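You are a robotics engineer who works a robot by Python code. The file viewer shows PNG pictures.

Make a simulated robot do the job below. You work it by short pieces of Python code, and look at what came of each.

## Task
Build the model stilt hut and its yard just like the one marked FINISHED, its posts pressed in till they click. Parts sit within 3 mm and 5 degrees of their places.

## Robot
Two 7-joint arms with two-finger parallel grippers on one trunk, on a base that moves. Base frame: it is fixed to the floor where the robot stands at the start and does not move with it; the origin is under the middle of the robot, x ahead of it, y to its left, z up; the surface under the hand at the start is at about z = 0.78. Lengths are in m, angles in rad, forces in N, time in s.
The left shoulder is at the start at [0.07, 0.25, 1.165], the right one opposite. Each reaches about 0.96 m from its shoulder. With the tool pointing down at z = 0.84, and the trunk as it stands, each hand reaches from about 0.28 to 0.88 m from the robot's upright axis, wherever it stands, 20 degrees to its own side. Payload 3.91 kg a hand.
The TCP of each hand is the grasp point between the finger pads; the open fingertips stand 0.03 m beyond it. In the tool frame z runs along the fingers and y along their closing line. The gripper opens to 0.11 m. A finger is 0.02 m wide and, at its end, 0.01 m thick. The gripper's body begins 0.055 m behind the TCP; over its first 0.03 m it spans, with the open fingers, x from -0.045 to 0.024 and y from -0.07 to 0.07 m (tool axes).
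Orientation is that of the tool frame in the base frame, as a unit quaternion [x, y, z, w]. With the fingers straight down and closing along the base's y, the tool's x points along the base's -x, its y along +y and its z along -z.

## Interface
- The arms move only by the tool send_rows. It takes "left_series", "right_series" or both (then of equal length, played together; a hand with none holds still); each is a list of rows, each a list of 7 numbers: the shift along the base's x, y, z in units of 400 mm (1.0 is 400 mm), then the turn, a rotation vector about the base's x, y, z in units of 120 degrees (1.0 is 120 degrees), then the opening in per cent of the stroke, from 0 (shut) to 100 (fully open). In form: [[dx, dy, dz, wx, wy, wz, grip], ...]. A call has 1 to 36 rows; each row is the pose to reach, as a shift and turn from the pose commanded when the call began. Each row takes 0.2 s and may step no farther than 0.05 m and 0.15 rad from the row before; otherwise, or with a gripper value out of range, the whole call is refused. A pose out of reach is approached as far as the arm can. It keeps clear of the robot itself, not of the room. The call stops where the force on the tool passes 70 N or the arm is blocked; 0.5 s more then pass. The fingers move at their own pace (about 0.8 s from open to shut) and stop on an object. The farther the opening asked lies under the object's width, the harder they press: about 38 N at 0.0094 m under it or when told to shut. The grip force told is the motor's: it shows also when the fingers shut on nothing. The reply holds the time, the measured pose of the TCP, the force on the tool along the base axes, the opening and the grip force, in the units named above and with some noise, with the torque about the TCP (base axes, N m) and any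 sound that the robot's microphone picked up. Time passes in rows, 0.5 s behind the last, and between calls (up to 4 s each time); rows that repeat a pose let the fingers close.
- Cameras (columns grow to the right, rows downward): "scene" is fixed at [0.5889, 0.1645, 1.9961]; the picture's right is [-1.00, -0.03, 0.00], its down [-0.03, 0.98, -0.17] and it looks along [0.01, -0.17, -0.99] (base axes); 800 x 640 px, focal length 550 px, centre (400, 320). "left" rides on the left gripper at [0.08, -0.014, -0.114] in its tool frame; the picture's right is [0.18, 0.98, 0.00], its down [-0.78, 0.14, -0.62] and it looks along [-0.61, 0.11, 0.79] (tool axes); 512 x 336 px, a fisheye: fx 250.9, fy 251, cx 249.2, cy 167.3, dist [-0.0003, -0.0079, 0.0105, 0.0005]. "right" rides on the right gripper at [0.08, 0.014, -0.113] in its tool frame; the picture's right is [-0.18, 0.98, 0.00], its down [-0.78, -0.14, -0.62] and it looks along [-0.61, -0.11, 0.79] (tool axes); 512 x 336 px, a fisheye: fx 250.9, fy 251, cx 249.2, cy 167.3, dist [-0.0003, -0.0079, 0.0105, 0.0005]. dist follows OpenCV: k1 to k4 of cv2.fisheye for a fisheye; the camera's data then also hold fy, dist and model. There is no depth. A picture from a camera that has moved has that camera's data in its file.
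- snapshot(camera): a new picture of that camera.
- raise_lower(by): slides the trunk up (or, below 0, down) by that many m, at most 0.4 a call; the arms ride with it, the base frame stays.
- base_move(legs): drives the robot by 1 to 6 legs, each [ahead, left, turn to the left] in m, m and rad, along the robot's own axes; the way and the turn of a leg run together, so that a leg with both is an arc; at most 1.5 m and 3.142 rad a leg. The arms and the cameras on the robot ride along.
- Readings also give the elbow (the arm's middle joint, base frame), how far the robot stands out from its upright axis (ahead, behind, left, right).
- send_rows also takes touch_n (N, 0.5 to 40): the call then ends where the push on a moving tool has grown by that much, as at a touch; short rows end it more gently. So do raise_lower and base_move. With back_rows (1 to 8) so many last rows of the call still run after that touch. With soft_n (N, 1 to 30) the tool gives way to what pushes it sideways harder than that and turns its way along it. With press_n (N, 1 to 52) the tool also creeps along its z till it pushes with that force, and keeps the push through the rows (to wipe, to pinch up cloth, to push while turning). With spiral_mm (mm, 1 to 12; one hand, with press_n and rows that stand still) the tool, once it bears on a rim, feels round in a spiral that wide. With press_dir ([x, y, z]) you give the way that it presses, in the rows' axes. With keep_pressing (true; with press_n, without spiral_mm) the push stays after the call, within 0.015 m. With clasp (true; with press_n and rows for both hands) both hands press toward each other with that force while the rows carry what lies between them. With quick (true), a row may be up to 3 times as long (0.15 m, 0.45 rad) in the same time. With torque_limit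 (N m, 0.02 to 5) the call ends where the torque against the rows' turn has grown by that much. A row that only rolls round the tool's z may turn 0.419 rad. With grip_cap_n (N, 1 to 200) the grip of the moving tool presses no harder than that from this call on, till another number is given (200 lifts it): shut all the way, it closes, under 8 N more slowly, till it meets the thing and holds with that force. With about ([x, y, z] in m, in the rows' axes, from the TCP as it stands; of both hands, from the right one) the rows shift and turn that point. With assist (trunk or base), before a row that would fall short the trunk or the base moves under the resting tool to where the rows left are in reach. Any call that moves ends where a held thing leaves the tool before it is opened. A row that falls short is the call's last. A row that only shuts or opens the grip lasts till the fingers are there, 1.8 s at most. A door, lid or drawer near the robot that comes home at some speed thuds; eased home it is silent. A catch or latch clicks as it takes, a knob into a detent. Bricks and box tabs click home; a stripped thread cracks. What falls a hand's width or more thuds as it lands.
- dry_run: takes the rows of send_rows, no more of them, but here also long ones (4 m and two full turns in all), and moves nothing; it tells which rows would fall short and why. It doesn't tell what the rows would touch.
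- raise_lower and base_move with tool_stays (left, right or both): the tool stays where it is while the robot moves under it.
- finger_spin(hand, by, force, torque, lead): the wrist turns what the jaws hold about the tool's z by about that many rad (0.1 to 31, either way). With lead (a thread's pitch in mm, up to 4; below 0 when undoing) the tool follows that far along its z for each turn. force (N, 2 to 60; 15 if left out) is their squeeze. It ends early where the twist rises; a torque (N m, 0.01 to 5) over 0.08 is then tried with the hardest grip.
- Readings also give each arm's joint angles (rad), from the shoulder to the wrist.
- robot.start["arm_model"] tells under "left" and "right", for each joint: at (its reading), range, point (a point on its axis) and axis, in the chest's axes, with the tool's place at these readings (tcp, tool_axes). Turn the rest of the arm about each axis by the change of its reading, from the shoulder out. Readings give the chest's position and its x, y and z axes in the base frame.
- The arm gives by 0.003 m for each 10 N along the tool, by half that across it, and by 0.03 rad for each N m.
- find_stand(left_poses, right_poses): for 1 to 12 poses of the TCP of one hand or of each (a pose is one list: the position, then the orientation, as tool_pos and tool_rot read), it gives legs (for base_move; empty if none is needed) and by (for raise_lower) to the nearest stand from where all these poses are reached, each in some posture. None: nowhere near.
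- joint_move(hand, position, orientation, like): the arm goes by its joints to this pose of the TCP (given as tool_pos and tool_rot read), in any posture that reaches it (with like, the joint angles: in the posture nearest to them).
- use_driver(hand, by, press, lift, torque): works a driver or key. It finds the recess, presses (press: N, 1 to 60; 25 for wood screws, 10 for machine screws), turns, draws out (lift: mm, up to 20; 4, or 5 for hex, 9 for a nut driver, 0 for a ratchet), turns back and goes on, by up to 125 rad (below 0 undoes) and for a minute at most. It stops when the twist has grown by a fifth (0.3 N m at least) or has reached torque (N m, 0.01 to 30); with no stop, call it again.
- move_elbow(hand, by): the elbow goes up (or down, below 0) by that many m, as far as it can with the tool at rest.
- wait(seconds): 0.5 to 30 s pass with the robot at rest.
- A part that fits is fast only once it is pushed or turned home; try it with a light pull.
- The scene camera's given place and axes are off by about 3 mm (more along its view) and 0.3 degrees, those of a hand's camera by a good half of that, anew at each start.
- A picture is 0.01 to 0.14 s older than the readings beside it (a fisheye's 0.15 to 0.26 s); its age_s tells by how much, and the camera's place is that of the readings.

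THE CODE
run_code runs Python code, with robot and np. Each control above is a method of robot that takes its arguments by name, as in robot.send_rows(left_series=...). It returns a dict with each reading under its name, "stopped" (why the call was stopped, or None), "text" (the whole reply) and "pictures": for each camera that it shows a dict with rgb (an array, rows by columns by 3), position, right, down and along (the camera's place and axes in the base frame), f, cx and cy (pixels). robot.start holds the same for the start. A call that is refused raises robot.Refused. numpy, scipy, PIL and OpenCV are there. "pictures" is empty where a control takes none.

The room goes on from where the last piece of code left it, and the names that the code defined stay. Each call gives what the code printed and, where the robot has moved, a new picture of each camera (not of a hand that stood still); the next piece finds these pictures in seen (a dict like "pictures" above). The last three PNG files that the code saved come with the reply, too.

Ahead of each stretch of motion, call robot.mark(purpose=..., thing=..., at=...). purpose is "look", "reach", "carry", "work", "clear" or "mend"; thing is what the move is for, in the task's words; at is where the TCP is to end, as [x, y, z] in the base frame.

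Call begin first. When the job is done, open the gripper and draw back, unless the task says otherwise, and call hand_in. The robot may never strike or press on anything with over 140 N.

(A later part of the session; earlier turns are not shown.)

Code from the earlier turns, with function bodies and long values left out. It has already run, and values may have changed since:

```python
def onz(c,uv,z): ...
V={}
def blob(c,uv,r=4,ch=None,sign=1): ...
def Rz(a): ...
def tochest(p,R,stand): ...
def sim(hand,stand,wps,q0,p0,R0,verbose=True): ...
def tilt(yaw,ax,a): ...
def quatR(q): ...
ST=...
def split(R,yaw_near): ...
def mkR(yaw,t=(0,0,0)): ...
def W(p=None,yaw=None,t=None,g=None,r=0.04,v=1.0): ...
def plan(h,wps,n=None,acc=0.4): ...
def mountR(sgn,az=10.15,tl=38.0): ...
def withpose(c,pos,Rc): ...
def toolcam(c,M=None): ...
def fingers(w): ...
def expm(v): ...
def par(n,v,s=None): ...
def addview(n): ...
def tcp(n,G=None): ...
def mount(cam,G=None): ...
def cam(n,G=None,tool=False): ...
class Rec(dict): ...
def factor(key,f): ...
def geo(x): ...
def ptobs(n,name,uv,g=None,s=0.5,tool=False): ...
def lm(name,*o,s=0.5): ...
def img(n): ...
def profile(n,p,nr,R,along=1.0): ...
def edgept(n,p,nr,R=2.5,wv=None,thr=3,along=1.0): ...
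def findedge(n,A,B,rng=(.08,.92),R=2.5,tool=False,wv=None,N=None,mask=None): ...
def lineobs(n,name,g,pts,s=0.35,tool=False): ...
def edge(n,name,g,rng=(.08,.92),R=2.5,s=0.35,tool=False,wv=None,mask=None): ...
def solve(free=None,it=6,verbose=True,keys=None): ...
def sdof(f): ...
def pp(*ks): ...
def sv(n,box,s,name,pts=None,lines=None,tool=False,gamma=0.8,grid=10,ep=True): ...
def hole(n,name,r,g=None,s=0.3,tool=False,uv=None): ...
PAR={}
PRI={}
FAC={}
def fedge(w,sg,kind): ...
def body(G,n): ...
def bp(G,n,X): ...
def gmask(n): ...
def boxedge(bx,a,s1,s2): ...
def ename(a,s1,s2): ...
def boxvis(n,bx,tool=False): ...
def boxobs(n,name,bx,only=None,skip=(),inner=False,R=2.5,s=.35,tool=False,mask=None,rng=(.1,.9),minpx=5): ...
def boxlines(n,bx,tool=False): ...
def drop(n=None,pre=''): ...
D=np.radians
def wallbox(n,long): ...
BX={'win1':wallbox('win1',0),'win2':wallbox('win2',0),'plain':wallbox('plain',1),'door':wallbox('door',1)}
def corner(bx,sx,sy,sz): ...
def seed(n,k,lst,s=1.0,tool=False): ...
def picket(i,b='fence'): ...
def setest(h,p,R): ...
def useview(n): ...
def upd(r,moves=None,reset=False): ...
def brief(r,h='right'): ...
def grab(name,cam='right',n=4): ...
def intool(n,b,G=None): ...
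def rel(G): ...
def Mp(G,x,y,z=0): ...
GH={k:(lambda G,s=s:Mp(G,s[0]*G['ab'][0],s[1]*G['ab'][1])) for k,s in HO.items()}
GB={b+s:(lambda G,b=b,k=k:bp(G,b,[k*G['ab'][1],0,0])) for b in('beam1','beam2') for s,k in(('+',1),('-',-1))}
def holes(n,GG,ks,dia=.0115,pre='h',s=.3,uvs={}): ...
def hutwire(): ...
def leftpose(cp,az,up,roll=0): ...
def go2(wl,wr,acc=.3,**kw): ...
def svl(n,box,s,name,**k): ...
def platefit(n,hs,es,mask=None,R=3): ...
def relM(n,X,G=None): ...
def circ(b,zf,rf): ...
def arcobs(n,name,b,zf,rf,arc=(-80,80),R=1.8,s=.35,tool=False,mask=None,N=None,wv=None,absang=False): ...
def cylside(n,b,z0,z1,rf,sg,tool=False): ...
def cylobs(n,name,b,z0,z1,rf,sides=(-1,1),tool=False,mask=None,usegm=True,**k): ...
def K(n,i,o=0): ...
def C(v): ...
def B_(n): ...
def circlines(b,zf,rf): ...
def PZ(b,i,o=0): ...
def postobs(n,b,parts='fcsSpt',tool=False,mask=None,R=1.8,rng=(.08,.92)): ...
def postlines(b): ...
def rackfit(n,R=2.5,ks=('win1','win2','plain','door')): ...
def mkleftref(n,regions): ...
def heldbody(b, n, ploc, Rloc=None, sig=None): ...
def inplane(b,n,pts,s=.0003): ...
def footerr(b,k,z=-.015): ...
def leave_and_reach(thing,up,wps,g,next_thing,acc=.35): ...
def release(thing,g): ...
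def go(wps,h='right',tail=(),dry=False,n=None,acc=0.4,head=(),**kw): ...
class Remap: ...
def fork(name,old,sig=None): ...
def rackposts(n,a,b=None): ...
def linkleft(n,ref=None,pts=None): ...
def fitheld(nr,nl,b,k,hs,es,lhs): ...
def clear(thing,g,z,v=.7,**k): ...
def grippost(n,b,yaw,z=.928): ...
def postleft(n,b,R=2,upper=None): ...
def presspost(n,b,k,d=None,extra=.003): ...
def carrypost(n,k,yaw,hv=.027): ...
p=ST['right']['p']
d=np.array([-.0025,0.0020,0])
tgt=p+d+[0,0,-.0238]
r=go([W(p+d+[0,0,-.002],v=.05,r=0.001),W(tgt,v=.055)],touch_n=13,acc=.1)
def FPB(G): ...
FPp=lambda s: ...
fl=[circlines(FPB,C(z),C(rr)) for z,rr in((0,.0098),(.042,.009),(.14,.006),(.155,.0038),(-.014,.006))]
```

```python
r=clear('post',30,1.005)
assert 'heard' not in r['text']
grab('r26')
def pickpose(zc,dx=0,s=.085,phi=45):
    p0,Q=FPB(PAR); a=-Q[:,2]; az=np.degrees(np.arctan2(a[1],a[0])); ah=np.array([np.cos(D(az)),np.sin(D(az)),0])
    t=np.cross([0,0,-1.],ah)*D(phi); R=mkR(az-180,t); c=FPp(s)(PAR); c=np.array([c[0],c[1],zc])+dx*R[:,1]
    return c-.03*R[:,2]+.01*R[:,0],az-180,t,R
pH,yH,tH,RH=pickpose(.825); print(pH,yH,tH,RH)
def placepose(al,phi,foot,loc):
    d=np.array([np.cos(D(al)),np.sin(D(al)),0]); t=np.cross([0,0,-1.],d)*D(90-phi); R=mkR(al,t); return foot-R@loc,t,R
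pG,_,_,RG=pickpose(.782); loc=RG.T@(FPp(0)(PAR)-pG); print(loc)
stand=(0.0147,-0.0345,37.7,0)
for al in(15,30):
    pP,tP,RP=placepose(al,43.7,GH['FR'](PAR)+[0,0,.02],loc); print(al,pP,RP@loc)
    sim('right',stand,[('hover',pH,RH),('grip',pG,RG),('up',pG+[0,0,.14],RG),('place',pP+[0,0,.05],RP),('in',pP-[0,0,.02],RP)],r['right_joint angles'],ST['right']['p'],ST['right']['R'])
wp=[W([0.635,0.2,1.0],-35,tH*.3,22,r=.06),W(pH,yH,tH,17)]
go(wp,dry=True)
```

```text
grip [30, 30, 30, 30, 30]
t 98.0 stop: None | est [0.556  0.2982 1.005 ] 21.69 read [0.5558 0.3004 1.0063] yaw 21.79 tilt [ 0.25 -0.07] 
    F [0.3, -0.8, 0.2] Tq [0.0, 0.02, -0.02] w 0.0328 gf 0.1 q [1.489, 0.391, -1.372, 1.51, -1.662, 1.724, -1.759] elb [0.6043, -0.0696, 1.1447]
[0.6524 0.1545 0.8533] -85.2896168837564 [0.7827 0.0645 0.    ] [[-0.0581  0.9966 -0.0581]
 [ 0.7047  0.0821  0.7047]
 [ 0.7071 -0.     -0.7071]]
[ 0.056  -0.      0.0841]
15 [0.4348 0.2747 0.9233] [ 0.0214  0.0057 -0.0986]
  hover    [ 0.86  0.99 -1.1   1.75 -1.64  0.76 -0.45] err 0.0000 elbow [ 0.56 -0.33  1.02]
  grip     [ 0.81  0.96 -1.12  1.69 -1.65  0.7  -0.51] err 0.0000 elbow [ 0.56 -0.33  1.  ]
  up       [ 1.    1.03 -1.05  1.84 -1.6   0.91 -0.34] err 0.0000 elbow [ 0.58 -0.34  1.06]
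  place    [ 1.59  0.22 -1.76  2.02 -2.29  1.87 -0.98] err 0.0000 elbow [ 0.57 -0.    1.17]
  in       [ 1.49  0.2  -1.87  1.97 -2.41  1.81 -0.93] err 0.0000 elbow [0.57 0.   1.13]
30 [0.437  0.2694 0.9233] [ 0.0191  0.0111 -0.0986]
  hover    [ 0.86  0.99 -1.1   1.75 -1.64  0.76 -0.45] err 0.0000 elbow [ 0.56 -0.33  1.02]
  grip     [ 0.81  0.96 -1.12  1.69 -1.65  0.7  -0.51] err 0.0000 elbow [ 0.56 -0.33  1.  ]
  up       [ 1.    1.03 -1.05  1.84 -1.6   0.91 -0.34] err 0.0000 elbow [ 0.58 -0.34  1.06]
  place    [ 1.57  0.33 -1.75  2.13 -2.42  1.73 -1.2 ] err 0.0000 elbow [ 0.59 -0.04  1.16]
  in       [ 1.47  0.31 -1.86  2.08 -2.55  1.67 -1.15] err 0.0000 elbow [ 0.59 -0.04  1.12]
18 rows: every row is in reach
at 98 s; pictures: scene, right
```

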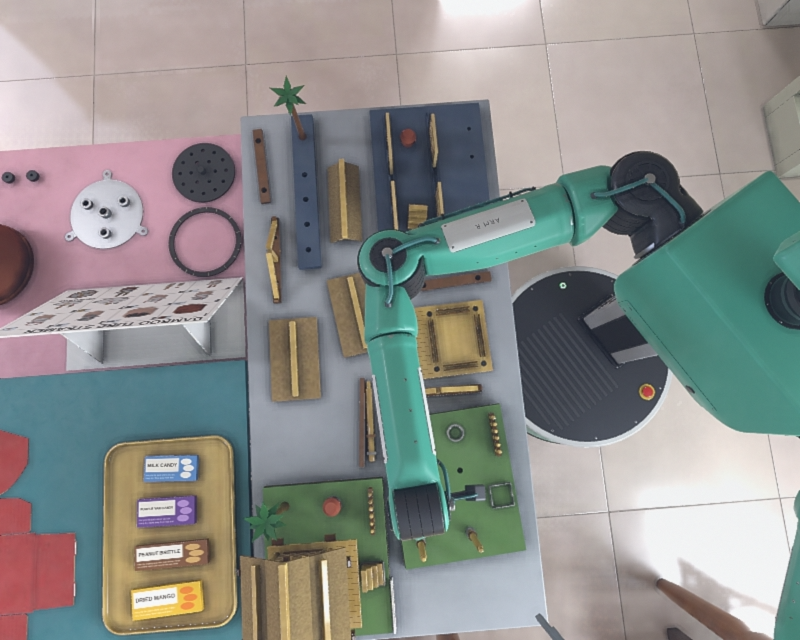

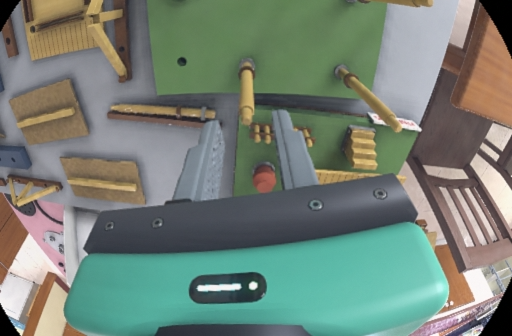

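```python
pH,yH,tH,RH=pickpose(.808)
robot.mark(purpose='mend',thing='fallen post',at=[float(x) for x in pH])
r=go([W([0.635,0.2,1.0],-35,tH*.3,22,r=.06),W(pH+[0,0,.05],yH,tH,17,r=.02),W(pH,v=.5)],acc=.35)
grab('r27'); grab('l27','left',8)
sv('r27',(100,0,400,210),4.5,'a.png',lines=fl+boxlines('r27',BX['ridge'])+boxlines('r27',BX['plate']),pts=[g(PAR) for g in GH.values()])
```

```text
grip [30, 29, 28, 27, 26, 25, 24, 23, 22, 21, 21, 20, 19, 19, 18, 17, 17, 17, 17]
t 102.9 stop: None | est [0.6524 0.1545 0.8363] -85.29 read [0.652  0.157  0.8368] yaw -85.17 tilt [44.87  3.81] 
    F [0.1, 0.6, 0.4] Tq [0.02, 0.01, 0.02] w 0.0193 gf 0.0 q [0.826, 0.977, -1.089, 1.752, -1.67, 0.745, -0.454] elb [0.5651, -0.3345, 1.0138]
at 103 s; pictures: scene, right, a.png
```

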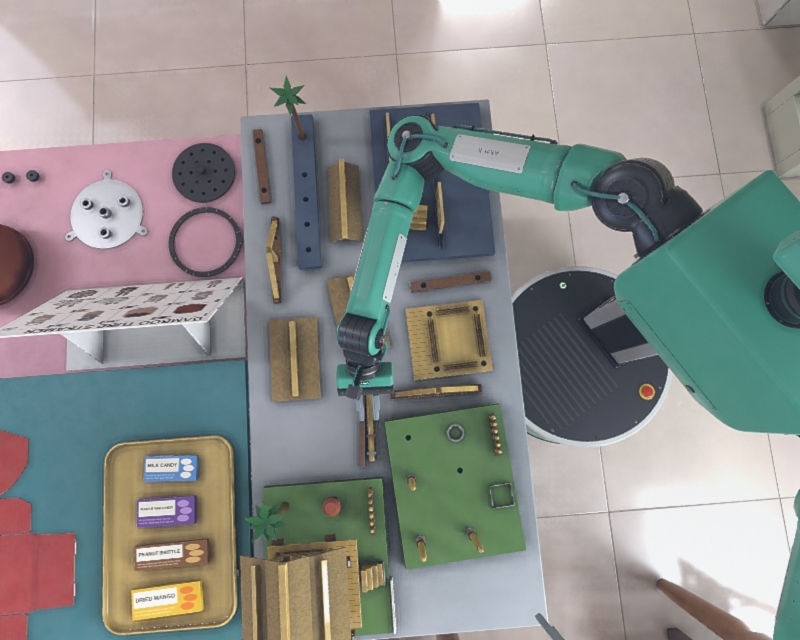

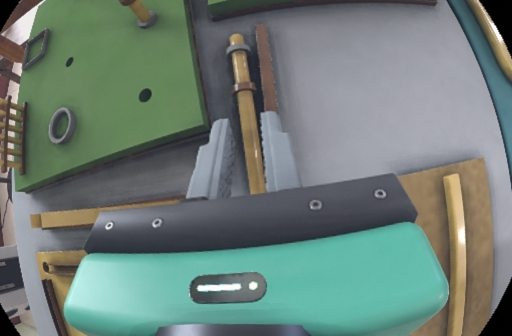

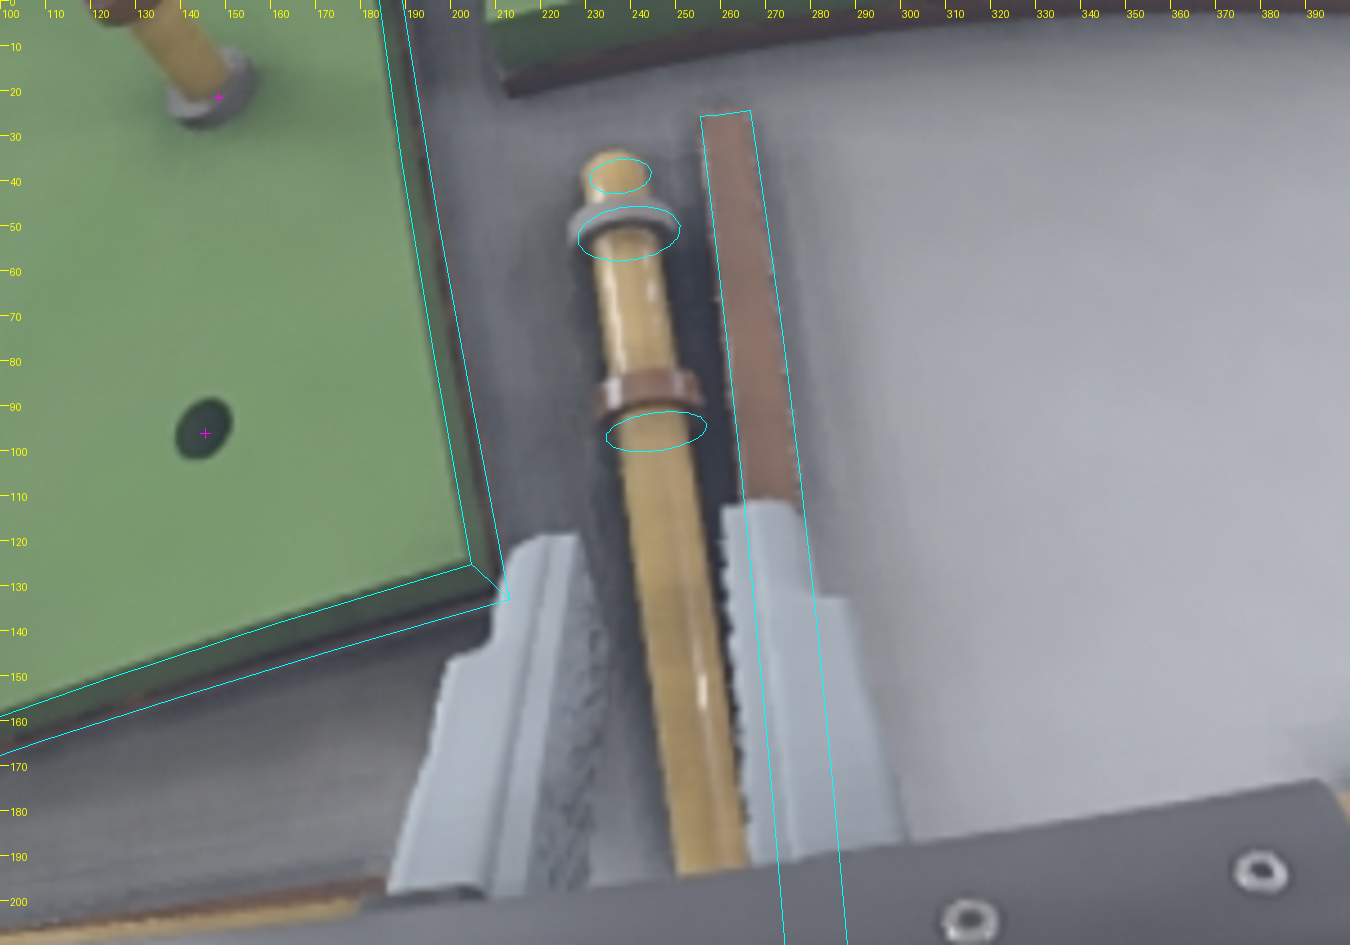

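```python
holes('r27',GH,['palm','FR'])
for it in range(2):
    boxobs('r27','plate',BX['plate'],only=['y-z+','x+z+'],R=2,rng=(.03,.97),mask=lambda p:p[1]>35 and p[0]>30)
    cylobs('r27','fps',FPB,C(.048),C(.12),K('pd',4),R=2.5,usegm=False,mask=lambda p:p[1]<185); cylobs('r27','fpl',FPB,C(.01),C(.033),K('pd',4),R=2.5)
    boxobs('r27','ridge',BX['ridge'],only=['y-z+','y+z+','x+z+'],R=2.5,mask=lambda p:p[1]<105,rng=(.1,.98))
    solve()
pp('T:r27','fp','ridge','rd','tab')
p,R=tcp('r27'); print('corner',p+.03*R[:,2]-.01*R[:,0],'post in tool y',[(R.T@(FPp(s)(PAR)-p))[1].round(4) for s in(.06,.085,.11)])
p_,R_=body(PAR,'ridge'); face=p_+R_@np.array([-.02,PAR['rd'][1]/2,0]); print('ridge face tool y',(R.T@(face-p))[1],face)
sv('r27',(200,10,310,200),6,'a.png',lines=[circlines(FPB,C(z),C(rr)) for z,rr in((0,.0098),(.042,.009))]+boxlines('r27',BX['ridge']))
```

```text
r27 palm [-0.2 -0.9] dia 10.7;   r27 FR [-0.1 -0.5] dia 9.3;
factors 420 rms 0.69 worst [(('r27', 'fps-1'), 5.3), (('r27', 'ridge:x+z+'), 4.3), (('r10', 'p1hs-1'), 2.4), (('l24', 'p4hl-1'), 2.4), (('r24', 'p4hz'), 2.0), (('r27', 'fpl+1'), 2.0)]
factors 420 rms 0.65 worst [(('r27', 'ridge:x+z+'), 4.1), (('r27', 'fps-1'), 2.8), (('r10', 'p1hs-1'), 2.5), (('l24', 'p4hl-1'), 2.4), (('l5', 'plate:x+z+'), 2.0), (('r24', 'p4hz'), 2.0)]
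  T:r27 [ 0.653   0.1557  0.8367  0.0001  0.0004 -0.0002] +- [0.33 0.47 0.48 1.45 1.37 1.2 ]
  fp [ 0.6438  0.2533  0.7909  0.0873 -0.0256] +- [0.36 0.58 0.76 2.62 4.56]
  ridge [0.6677 0.1872 0.7891 0.     0.     1.6084] +- [0.38 0.41 0.75 0.1  0.1  4.37]
  rd [0.1893 0.0103 0.0077] +- [0.66 0.26 0.63]
  tab [0.7813] +- [0.73]
corner [0.6518 0.1698 0.8084] post in tool y [np.float64(-0.0007), np.float64(-0.0006), np.float64(-0.0005)]
ridge face tool y 0.011291112031238977 [0.6633 0.167  0.7891]
at 103 s; pictures: a.png
```

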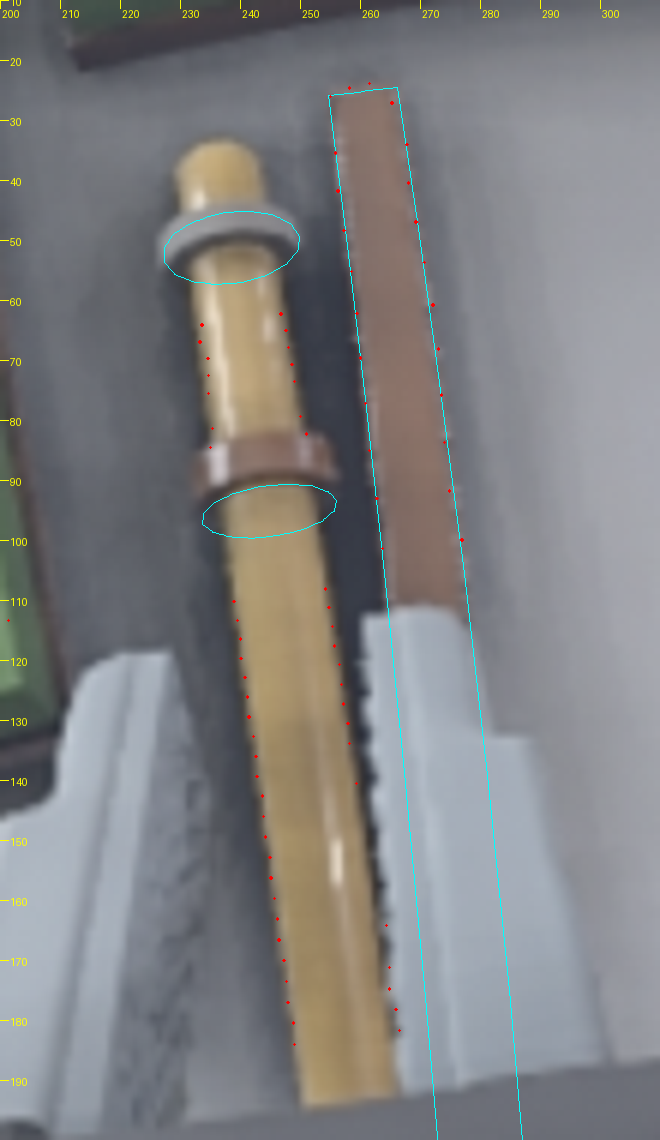

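```python
drop('r27','ridge:x+'); useview('r27'); p,R=tcp('r27'); ey=R[:,1]*[1,1,0]
def raw(ds,gs,h='right',**kw):
    rows=[[float(x) for x in np.array(d)/.4]+[0.,0.,0.,float(g)] for d,g in zip(ds,gs)]
    r=robot.send_rows(**{h+'_series':rows},**kw); ST[h]['g']=rows[-1][6]; upd(r,{h:(rows[-1],ST[h]['yaw'])},reset=('press_n' in kw or 'soft_n' in kw)); brief(r,h); return r
zs=[-.004,-.009,-.013,-.015,-.0165,-.018,-.0195,-.021,-.0225,-.024]
ds=[np.array([0,0,z])-ey*.0005 for z in zs]; e=ds[-1]
ds+=[e+[0,0,.001]]+[e+[0,0,.001]-ey*k for k in(.002,.0045,.007,.009)]
robot.mark(purpose='mend',thing='fallen post',at=[float(x) for x in p+[0,0,-.018]-ey*.0095])
r=raw(ds,[17]*15,touch_n=3,back_rows=5)
grab('r28'); grab('s28','scene')
sv('r28',(170,0,340,210),5.5,'a.png',lines=[circlines(FPB,C(z),C(rr)) for z,rr in((0,.0098),(.042,.009))]+boxlines('r28',BX['ridge']))
```

```text
t 106.5 stop: None | est [0.6434 0.1559 0.8199] -85.26 read [0.6434 0.1559 0.8199] yaw -85.26 tilt [44.78  3.68] 
    F [0.6, 0.2, -0.8] Tq [0.02, 0.0, -0.03] w 0.0193 gf 0.0 q [0.796, 0.97, -1.1, 1.758, -1.703, 0.716, -0.442] elb [0.5611, -0.3346, 1.0115]
   > a touch in row 9; it went on from row 11
at 107 s; pictures: scene, right, a.png
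```

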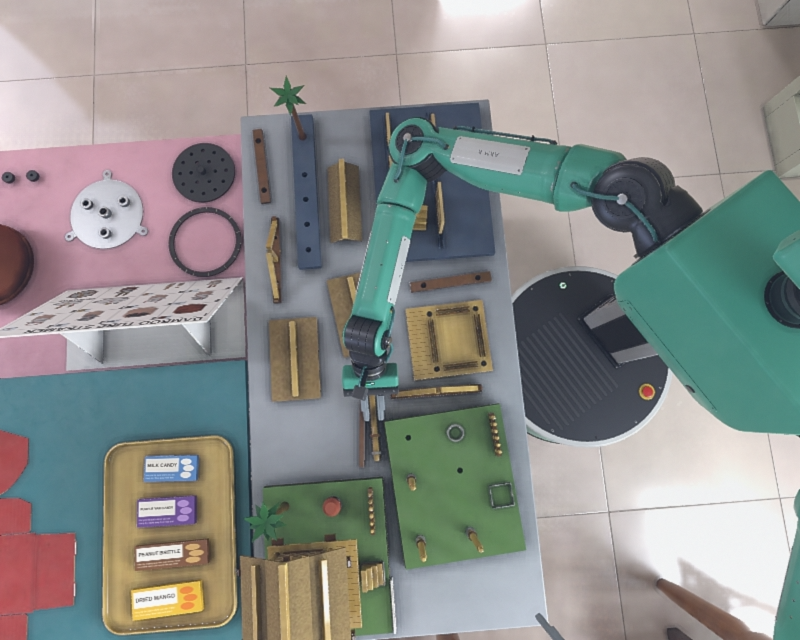

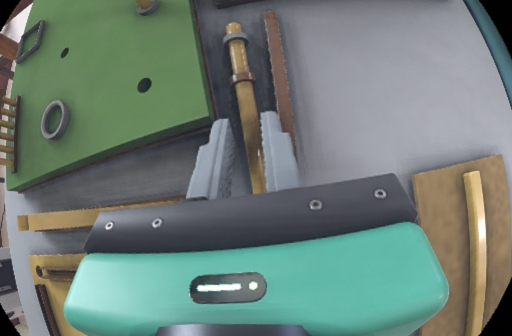

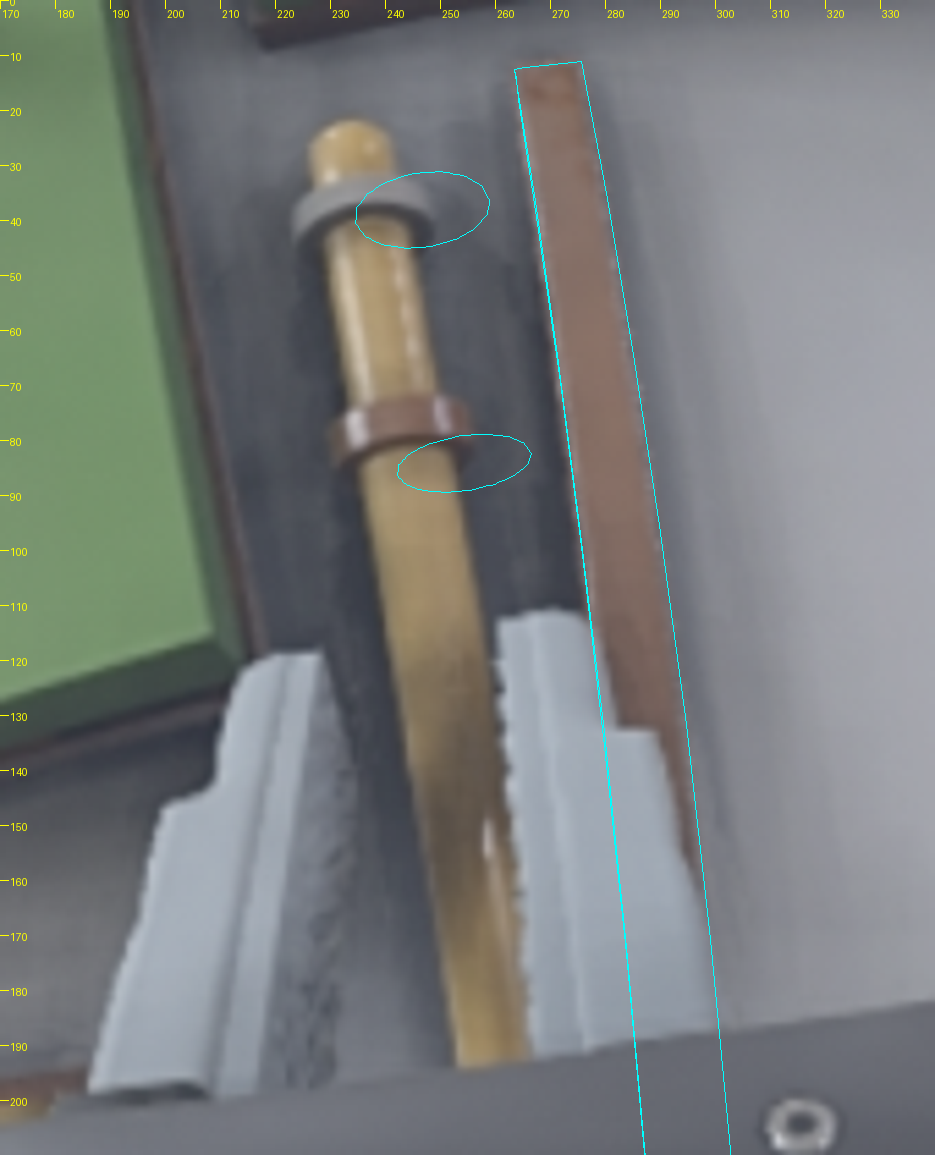

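```python
fork('fp','fp0'); PAR['fp'][0]-=.0095; PRI['fp']=(PAR['fp'].copy(),PRI['fp'][1]); FAC[('c','fpz0')]=FAC.pop(('c','fpz'))
factor(('c','fpz'),lambda G:np.array([(G['fp'][2]-G['fp0'][2])/.0002,(G['fp'][4]-G['fp0'][4])/.001,(G['fp'][1]-G['fp0'][1])/.0015]))
holes('r28',GH,['palm','FR'])
for it in range(2):
    boxobs('r28','plate',BX['plate'],only=['y-z+'],R=2,rng=(.03,.97),mask=lambda p:p[1]>35 and p[0]>30)
    cylobs('r28','fps',FPB,C(.048),C(.07),K('pd',4),R=3,usegm=False); cylobs('r28','fpl',FPB,C(.01),C(.033),K('pd',4),R=3)
    boxobs('r28','ridge',BX['ridge'],only=['y-z+','y+z+'],R=2.5,mask=lambda p:p[1]<105,rng=(.1,.98))
    solve(free=['T:r28','fp'])
p,R=tcp('r28'); print('corner',p+.03*R[:,2]-.01*R[:,0],'post in tool y',[(R.T@(FPp(s)(PAR)-p))[1].round(4) for s in(.06,.085,.11)],'ridge face',(R.T@(face-p))[1])
useview('r28'); zc=(p+.03*R[:,2]-.01*R[:,0])[2]; dz=0.7822-zc; print(dz)
robot.mark(purpose='mend',thing='fallen post',at=[float(x) for x in p+[0,0,dz]])
r=raw([[0,0,0]]+[[0,0,dz*k] for k in(.25,.5,.7,.85,1)],[14]*6,touch_n=4)
if not r['stopped']:
    r=raw([[0,0,0]],[0])
grab('r29')
sv('r29',(170,0,340,210),5.5,'a.png',lines=[circlines(FPB,C(z),C(rr)) for z,rr in((0,.0098),(.042,.009))]+boxlines('r29',BX['ridge']))
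```

```text
r28 palm [-0.8  0.4] dia 10.6;   r28 FR [-0.7  0.3] dia 9.1;
factors 10 rms 0.66 worst []
factors 10 rms 0.76 worst []
corner [0.6427 0.1693 0.7915] post in tool y [np.float64(0.0016), np.float64(0.0024), np.float64(0.0031)] ridge face 0.020331619351635164
-0.009253652800427004
t 108.1 stop: None | est [0.6439 0.1552 0.8105] -85.34 read [0.6431 0.1555 0.8092] yaw -85.26 tilt [44.78  3.68] 
    F [0.7, 0.1, -0.1] Tq [0.01, 0.0, -0.01] w 0.0152 gf 0.1 q [0.784, 0.965, -1.103, 1.744, -1.703, 0.703, -0.457] elb [0.5602, -0.333, 1.0025]
t 108.7 stop: None | est [0.6439 0.1552 0.8105] -85.34 read [0.6428 0.1553 0.8094] yaw -85.09 tilt [44.69  3.83] 
    F [0.4, 0.3, 0.8] Tq [-0.01, 0.03, 0.02] w 0.0106 gf 37.7 q [0.784, 0.965, -1.103, 1.747, -1.709, 0.703, -0.454] elb [0.5611, -0.3345, 1.0059]
at 109 s; pictures: scene, right, a.png
```

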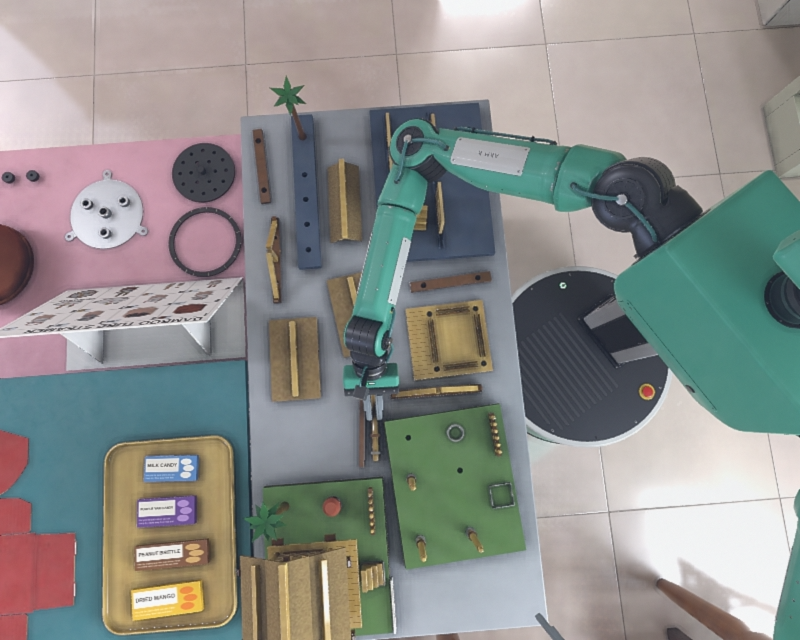

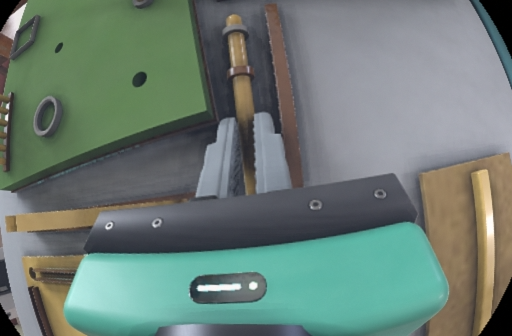

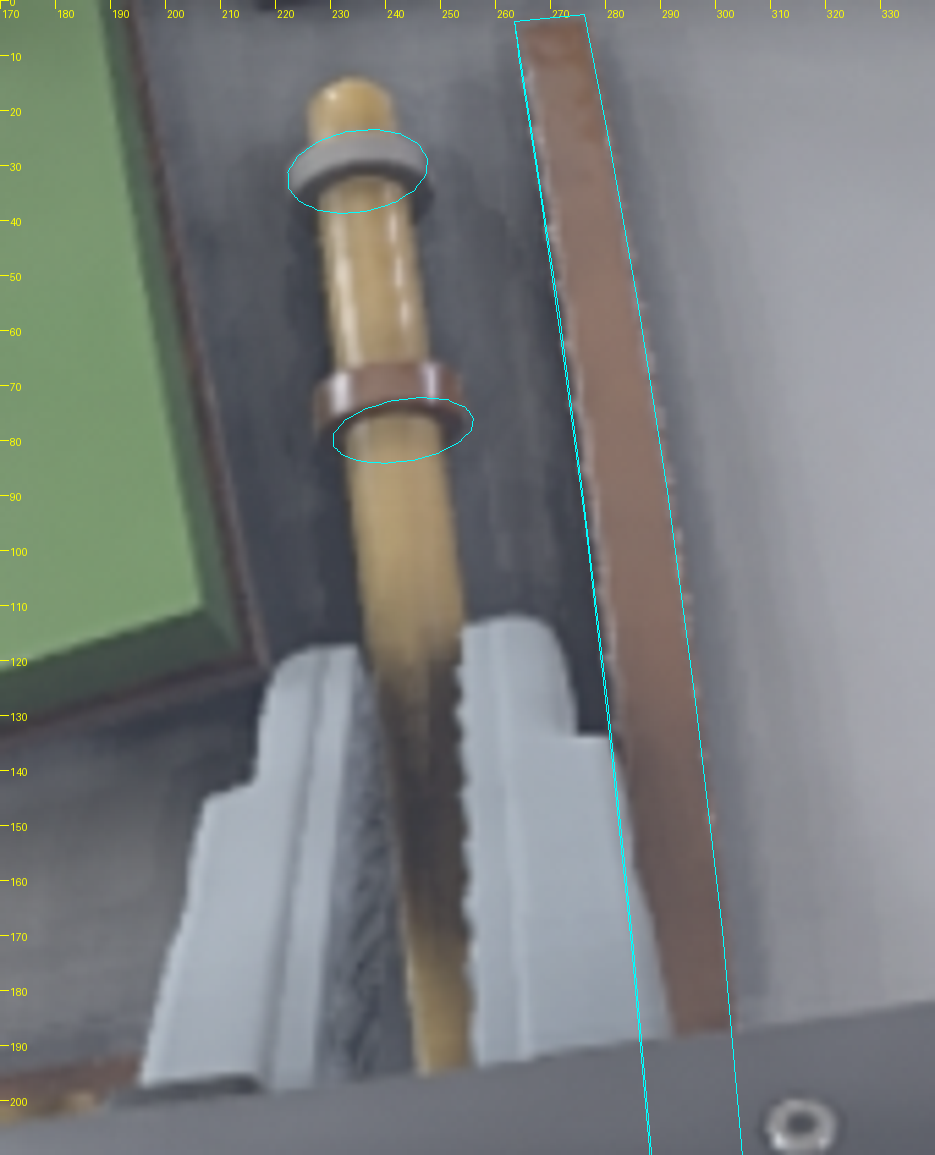

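```python
def segpts(A,B,r,step=.006):
    A,B=np.array(A,float),np.array(B,float); n=max(int(np.linalg.norm(B-A)/step),1)+1; return np.c_[np.linspace(A,B,n),np.full(n,r)]
def boxpts(p,R,lo,hi,step=.008):
    ax=[np.linspace(lo[i],hi[i],max(int((hi[i]-lo[i])/step)+2,2)) for i in range(3)]; Gd=np.array(np.meshgrid(*ax)).reshape(3,-1).T
    Gd=Gd[((Gd==lo)|(Gd==hi)).any(1)]; return np.c_[Gd@np.array(R).T+p,np.zeros(len(Gd))]
def handpts(w):
    I=np.eye(3); o=np.zeros(3); A=[]
    for s in(-1,1):
        for z0,z1,th in((.01,.03,.01),(-.055,.01,.018)):
            y=sorted([s*w/2,s*(w/2+th)]); A.append(boxpts(o,I,np.array([-.01,y[0],z0]),np.array([.01,y[1],z1])))
    A+=[boxpts(o,I,np.array([-.045,-.07,-.12]),np.array([.024,.07,-.055]),.012),segpts([0,0,-.12],[0,0,-.2],.05),segpts([.02,0,-.125],[.085,.014,-.12],.012),np.array([[.088,.015,-.122,.024]])]
    return np.vstack(A)
OBS={}
for k in('BL','FL','BR'): OBS['post'+k]=segpts(GH[k](PAR),GH[k](PAR)+[0,0,.152],.006)
OBS['fence']=boxpts(*body(PAR,'M'),np.array([-.139,-.17,0]),np.array([-.131,-.08,.046]))
OBS['plate']=boxpts(*BX['plate'](PAR),.012)
OBS['truss1']=np.vstack([segpts([.415,.098,.79],[.512,.114,.862],.009),segpts([.608,.129,.79],[.512,.114,.862],.009)])
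OBS['truss2']=np.vstack([segpts([.893,-.265,.79],[.88,-.168,.862],.009),segpts([.868,-.07,.79],[.88,-.168,.862],.009)])
for k in('win1','win2','plain','door'): OBS[k]=boxpts(*BX[k](PAR))
OBS['palm']=np.vstack([segpts([.8335,-.463,.8],[.8335,-.463,.97],.006),[[.8335,-.463,.965,.04]]])
OBS['finpalm']=np.vstack([segpts([.82,.365,.8],[.82,.365,.97],.006),[[.82,.365,.965,.04]]])
Rf=Rz(6.3); pf=np.array([.755,.505,.8046])
OBS['finished']=np.vstack([boxpts(pf,Rf,np.array([-.105,-.095,0]),np.array([.105,.095,.18]),.015),boxpts(pf,Rf,np.array([-.05,-.095,.18]),np.array([.05,.095,.255]),.015)])
OBS['cap']=boxpts(np.array([.718,-.31,.78]),Rz(4),np.array([-.04,-.09,0]),np.array([.04,.09,.055]))
hp=handpts(.11); pl_,Rl_=tcp('l5'); OBS['lefthand']=np.c_[hp[:,:3]@Rl_.T+pl_,hp[:,3]]
from scipy.spatial import cKDTree
def sweep(wps,held=None,acc=.35,skip=(),g=None):
    rows,k=plan('right',wps,None,acc); s=ST['right']; out={}; prev=np.r_[np.zeros(6),s['g']]; trees={k:cKDTree(o[:,:3]) for k,o in OBS.items() if k not in skip}
    for i,row in enumerate(rows):
        for u in(.5,1):
            rr=prev+(np.array(row)-prev)*u; p=s['p']+rr[:3]*.4; R=expm(rr[3:6]*D(120))@s['R']
            for nm_,A in(('hand',handpts(max(rr[6]*.0011,g or 0))),('held',held)):
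                if A is None: continue
                Q=A[:,:3]@R.T+p
                for k,t in trees.items():
                    d,j=t.query(Q); c_=(d-A[:,3]-OBS[k][j,3]).min()
                    if c_<out.get((nm_,k),(9,))[0]: out[(nm_,k)]=(round(float(c_),3),i)
        prev=np.array(row)
    print(len(rows),'rows; nearest:',sorted([(v,k) for k,v in out.items() if v[0]<.05]))
holes('r29',GH,['palm','FR']); boxobs('r29','plate',BX['plate'],only=['y-z+'],R=2,rng=(.03,.97),mask=lambda p:p[1]>35 and p[0]>30); boxobs('r29','ridge',BX['ridge'],only=['y-z+','y+z+'],R=2.5,mask=lambda p:p[1]<105,rng=(.1,.98)); solve(free=['T:r29'])
useview('r29'); p,R=tcp('r29'); p0,Q=FPB(PAR); loc=R.T@(p0-p); loc[1]=0; axl=R.T@Q[:,2]; axl[1]=0; print(loc,axl,np.degrees(np.arctan2(-axl[0],-axl[2])))
HELD=np.vstack([segpts(loc-axl*.015,loc+axl*.155,.006),[np.r_[loc,.01]]])
phi=90-np.degrees(np.arctan2(-axl[0],-axl[2])); AL=20
pP,tP,RP=placepose(AL,phi,GH['FR'](PAR)+[0,0,.024],loc); print(phi,pP,RP@axl)
y0,t0=split(R,-85)
wp=[W(p+[0,0,.03],v=.4,r=.005),W(p+[-.01,-.04,.13],y0,t0,v=.8,r=.05),W([.52,.16,1.0],(y0+AL)/2+10,t0*.35+tP*.65,r=.06),W(pP+[0,0,.05],AL,tP,r=.03),W(pP,v=.45)]
sweep(wp,HELD,g=.011); go(wp,dry=True,acc=.35)
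```

```text
r29 palm [1.2 1.1] dia 10.4;   r29 FR [0.3 0.7] dia 9.0;
factors 5 rms 0.62 worst []
[0.0562 0.     0.0826] [-0.7263  0.     -0.6867] 46.60541180620379
43.39458819379621 [0.4359 0.2732 0.9267] [-0.      0.      0.9996]
24 rows; nearest: [((0.004, 23), ('held', 'plate')), ((0.007, 0), ('hand', 'plate')), ((0.018, 0), ('hand', 'truss1')), ((0.022, 0), ('held', 'truss1'))]
24 rows: every row is in reach
at 109 s; pictures: scene
```

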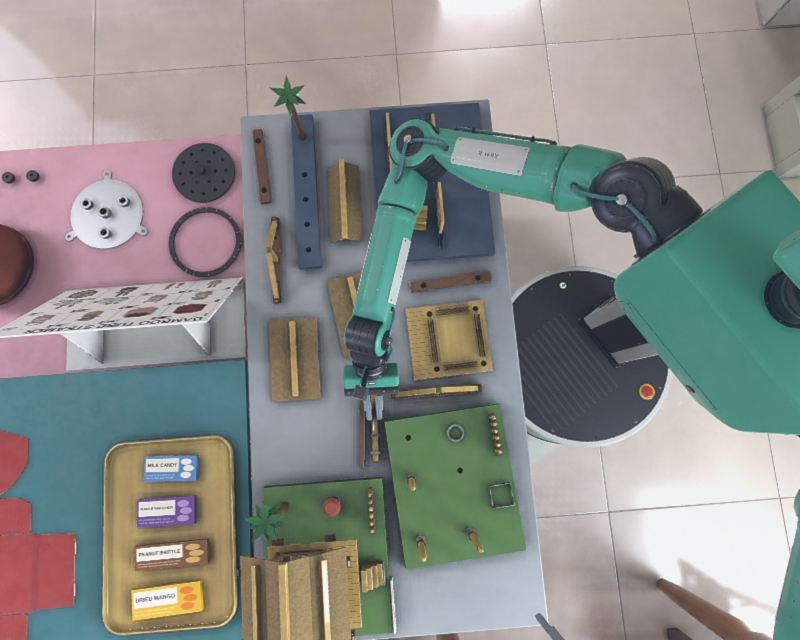

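```python
robot.mark(purpose='mend',thing='fallen post',at=[float(x) for x in pP])
r=go(wp,acc=.35)
grab('r30'); grab('l30','left',8); grab('s30','scene')
linkleft('l30')
p,R=tcp('r30'); par('p5h',np.r_[p+R@loc,0,0,D(AL)],[1,1,1,.03,.03,1e-4])
sv('r30',(100,0,400,210),4.5,'a.png',lines=postlines('p5h')+boxlines('r30',BX['plate']),pts=[g(PAR) for g in GH.values()])
svl('l30',(145,25,205,150),9,'b.png',lines=postlines('p5h'),pts=[GH['FR'](PAR)])
sv('s30',(430,420,510,500),12,'c.png',lines=postlines('p5h'),pts=[GH['FR'](PAR)])
```

```text
grip [0, 0, 0, 0, 0, 0, 0, 0, 0, 0, 0, 0, 0, 0, 0, 0, 0, 0, 0, 0, 0, 0, 0, 0]
t 114.5 stop: None | est [0.4359 0.2732 0.9267] 20.00 read [0.4357 0.2724 0.9274] yaw 20.07 tilt [ 16.03 -43.94] 
    F [0.3, 0.4, 0.1] Tq [-0.01, 0.01, -0.01] w 0.0106 gf 37.8 q [1.618, 0.206, -1.922, 2.051, -2.353, 1.74, -0.923] elb [0.575, -0.0, 1.1806]
left link 34 shift [ 0.11 -0.11] res 0.08 moved [-0.0007  0.      0.0005]
at 115 s; pictures: scene, right, a.png, b.png, c.png
```

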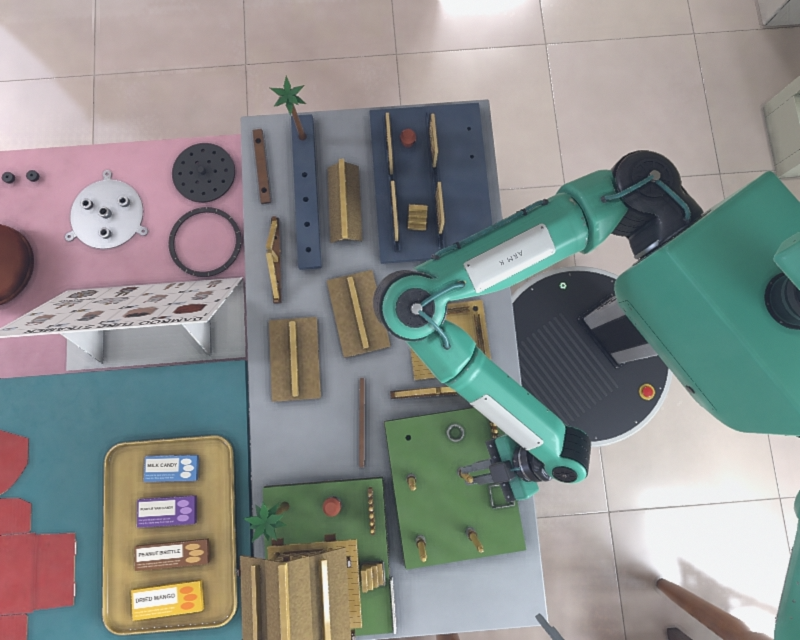

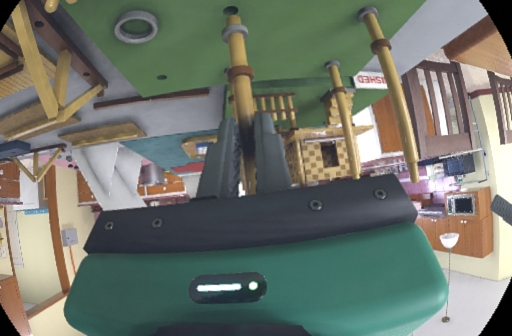

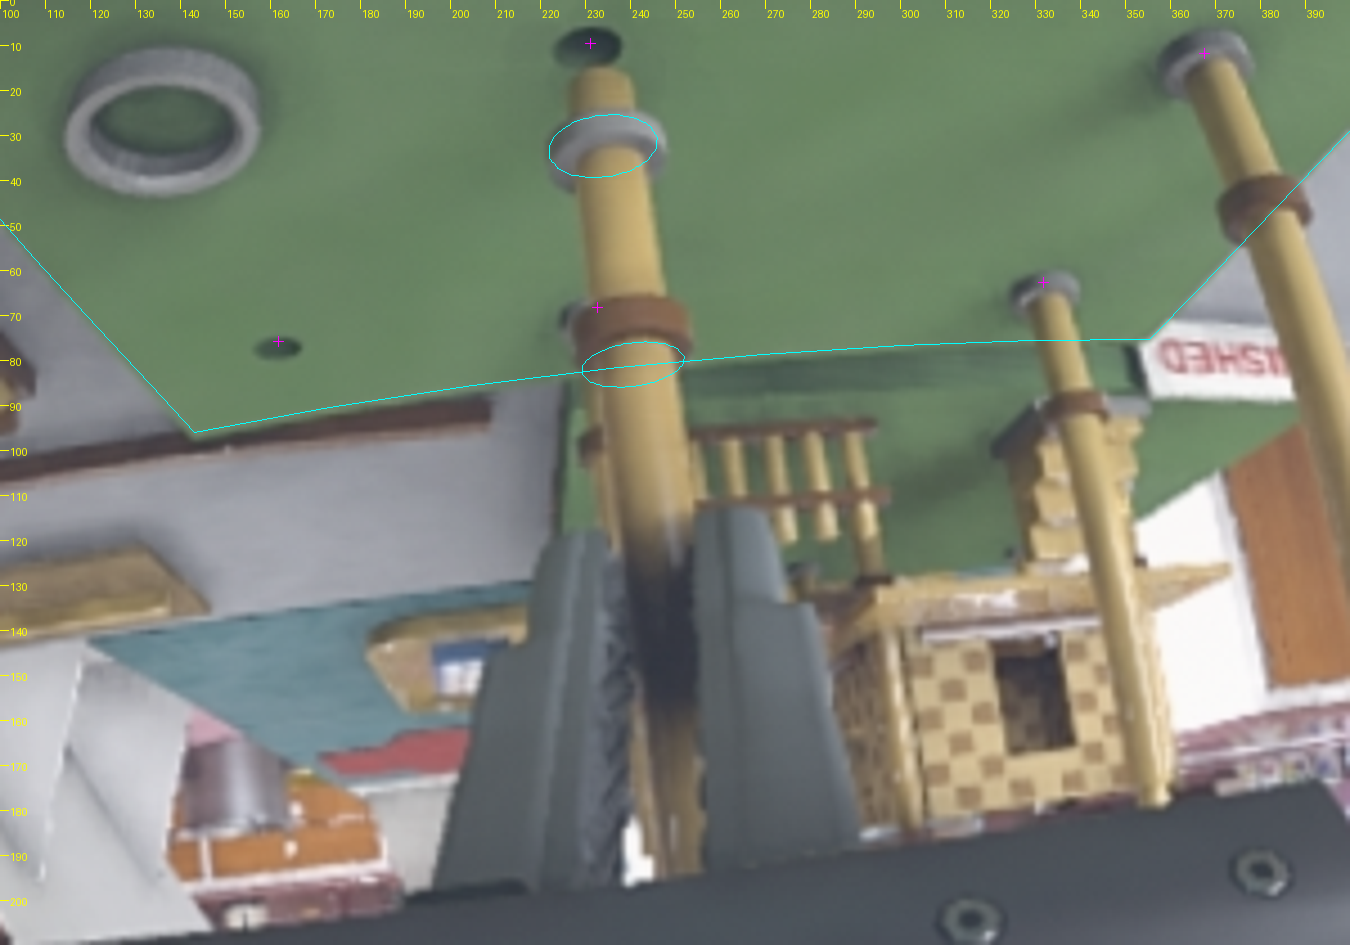

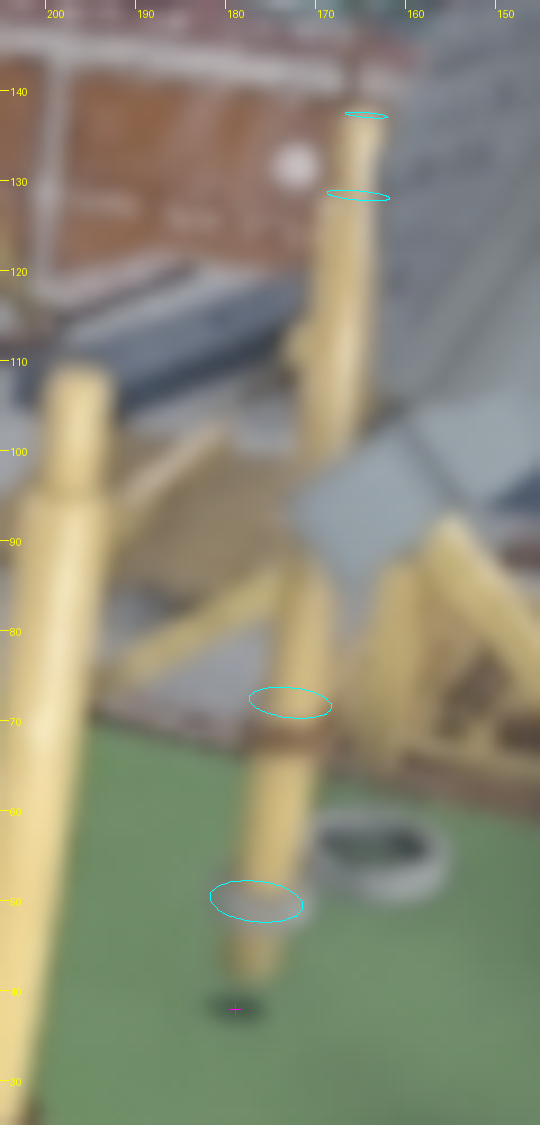

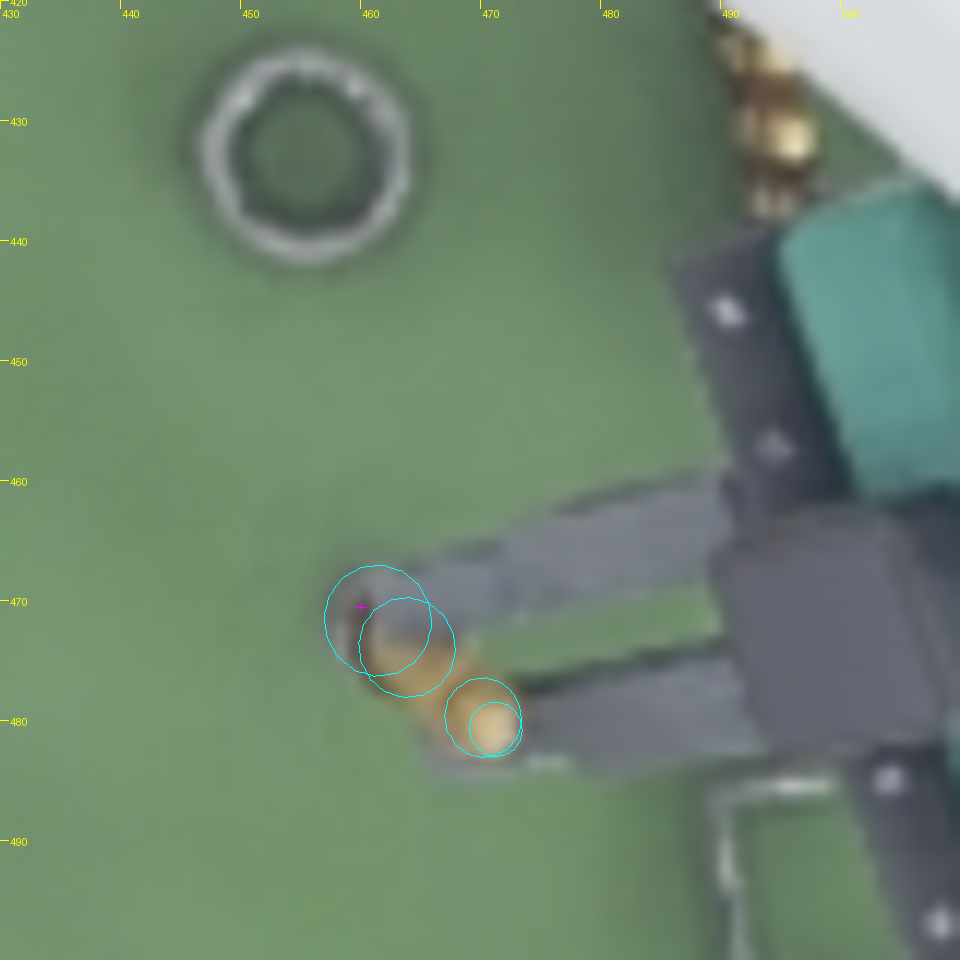

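```python
holes('r30',GH,['palm','FR']); boxobs('r30','plate',BX['plate'],only=['y-z+','x+z+','y+z+'],R=2,rng=(.03,.97),mask=lambda p:p[0]<220 or 256<p[0]<325); solve(free=['T:r30'])
inplane('p5h','r30',[[0,0,.08],[0,0,.095]],.0005); UP=(.004,.02); bb=B_('p5h')
for it in range(2):
    cylobs('r30','p5l',bb,C(.008),C(.03),K('pd',4),R=2.5,s=.3); cylobs('r30','p5s',bb,C(.048),C(.066),K('pd',4),R=2.5,sides=(-1,1),s=.6)
    postobs('r30','p5h','f',R=2.5); arcobs('r30','p5C',bb,K('pd',3),K('pd',4),(-50,50),R=3.5)
    cylobs('l30','p5l',bb,C(.008),C(.03),K('pd',4),R=2,s=.25); cylobs('l30','p5u',bb,C(.115),C(.138),K('pd',4),R=1.5,s=.5); holes('l30',GH,['FR'])
    ptobs('s30','p5top',blob(V['s30'],(471.2,480.6),2.5,sign=-1)[0],PZ('p5h',7),.5)
    solve(free=['T:r30','T:l30','p5h','M'])
print(footerr('p5h','FR',-.014),'tilt',np.degrees(PAR['p5h'][3:5]),sdof(lambda G:G['p5h'][3:5])[1])
sv('r30',(200,0,280,130),8,'a.png',lines=postlines('p5h'),pts=[GH['FR'](PAR)])
svl('l30',(145,25,205,150),9,'b.png',lines=postlines('p5h'),pts=[GH['FR'](PAR)])
```

```text
r30 palm [0.2 1.6] dia 8.0;   r30 FR [-0.   0.8] dia 9.2;
no edge r30 plate:y+z+
factors 4 rms 1.03 worst []
no edge l30 p5u+1
   l30 FR [-0.   0.3] dia 9.4;
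factors 69 rms 1.23 worst [(('r30', 'p5C'), 8.0), (('r30', 'p5hF'), 4.3), (('l30', 'p5l-1'), 2.0)]
no edge l30 p5u+1
   l30 FR [0.  0.2] dia 9.5;
factors 69 rms 1.10 worst [(('r30', 'p5C'), 7.5), (('r30', 'p5hF'), 2.0), (('l30', 'p5l-1'), 1.9), (('l30', 'p5l+1'), 1.8)]
(array([-0.0028, -0.    ,  0.0107]), array([0.0004, 0.0003, 0.0005])) tilt [0.4525 1.2534] [0. 0.]
at 115 s; pictures: a.png, b.png
```

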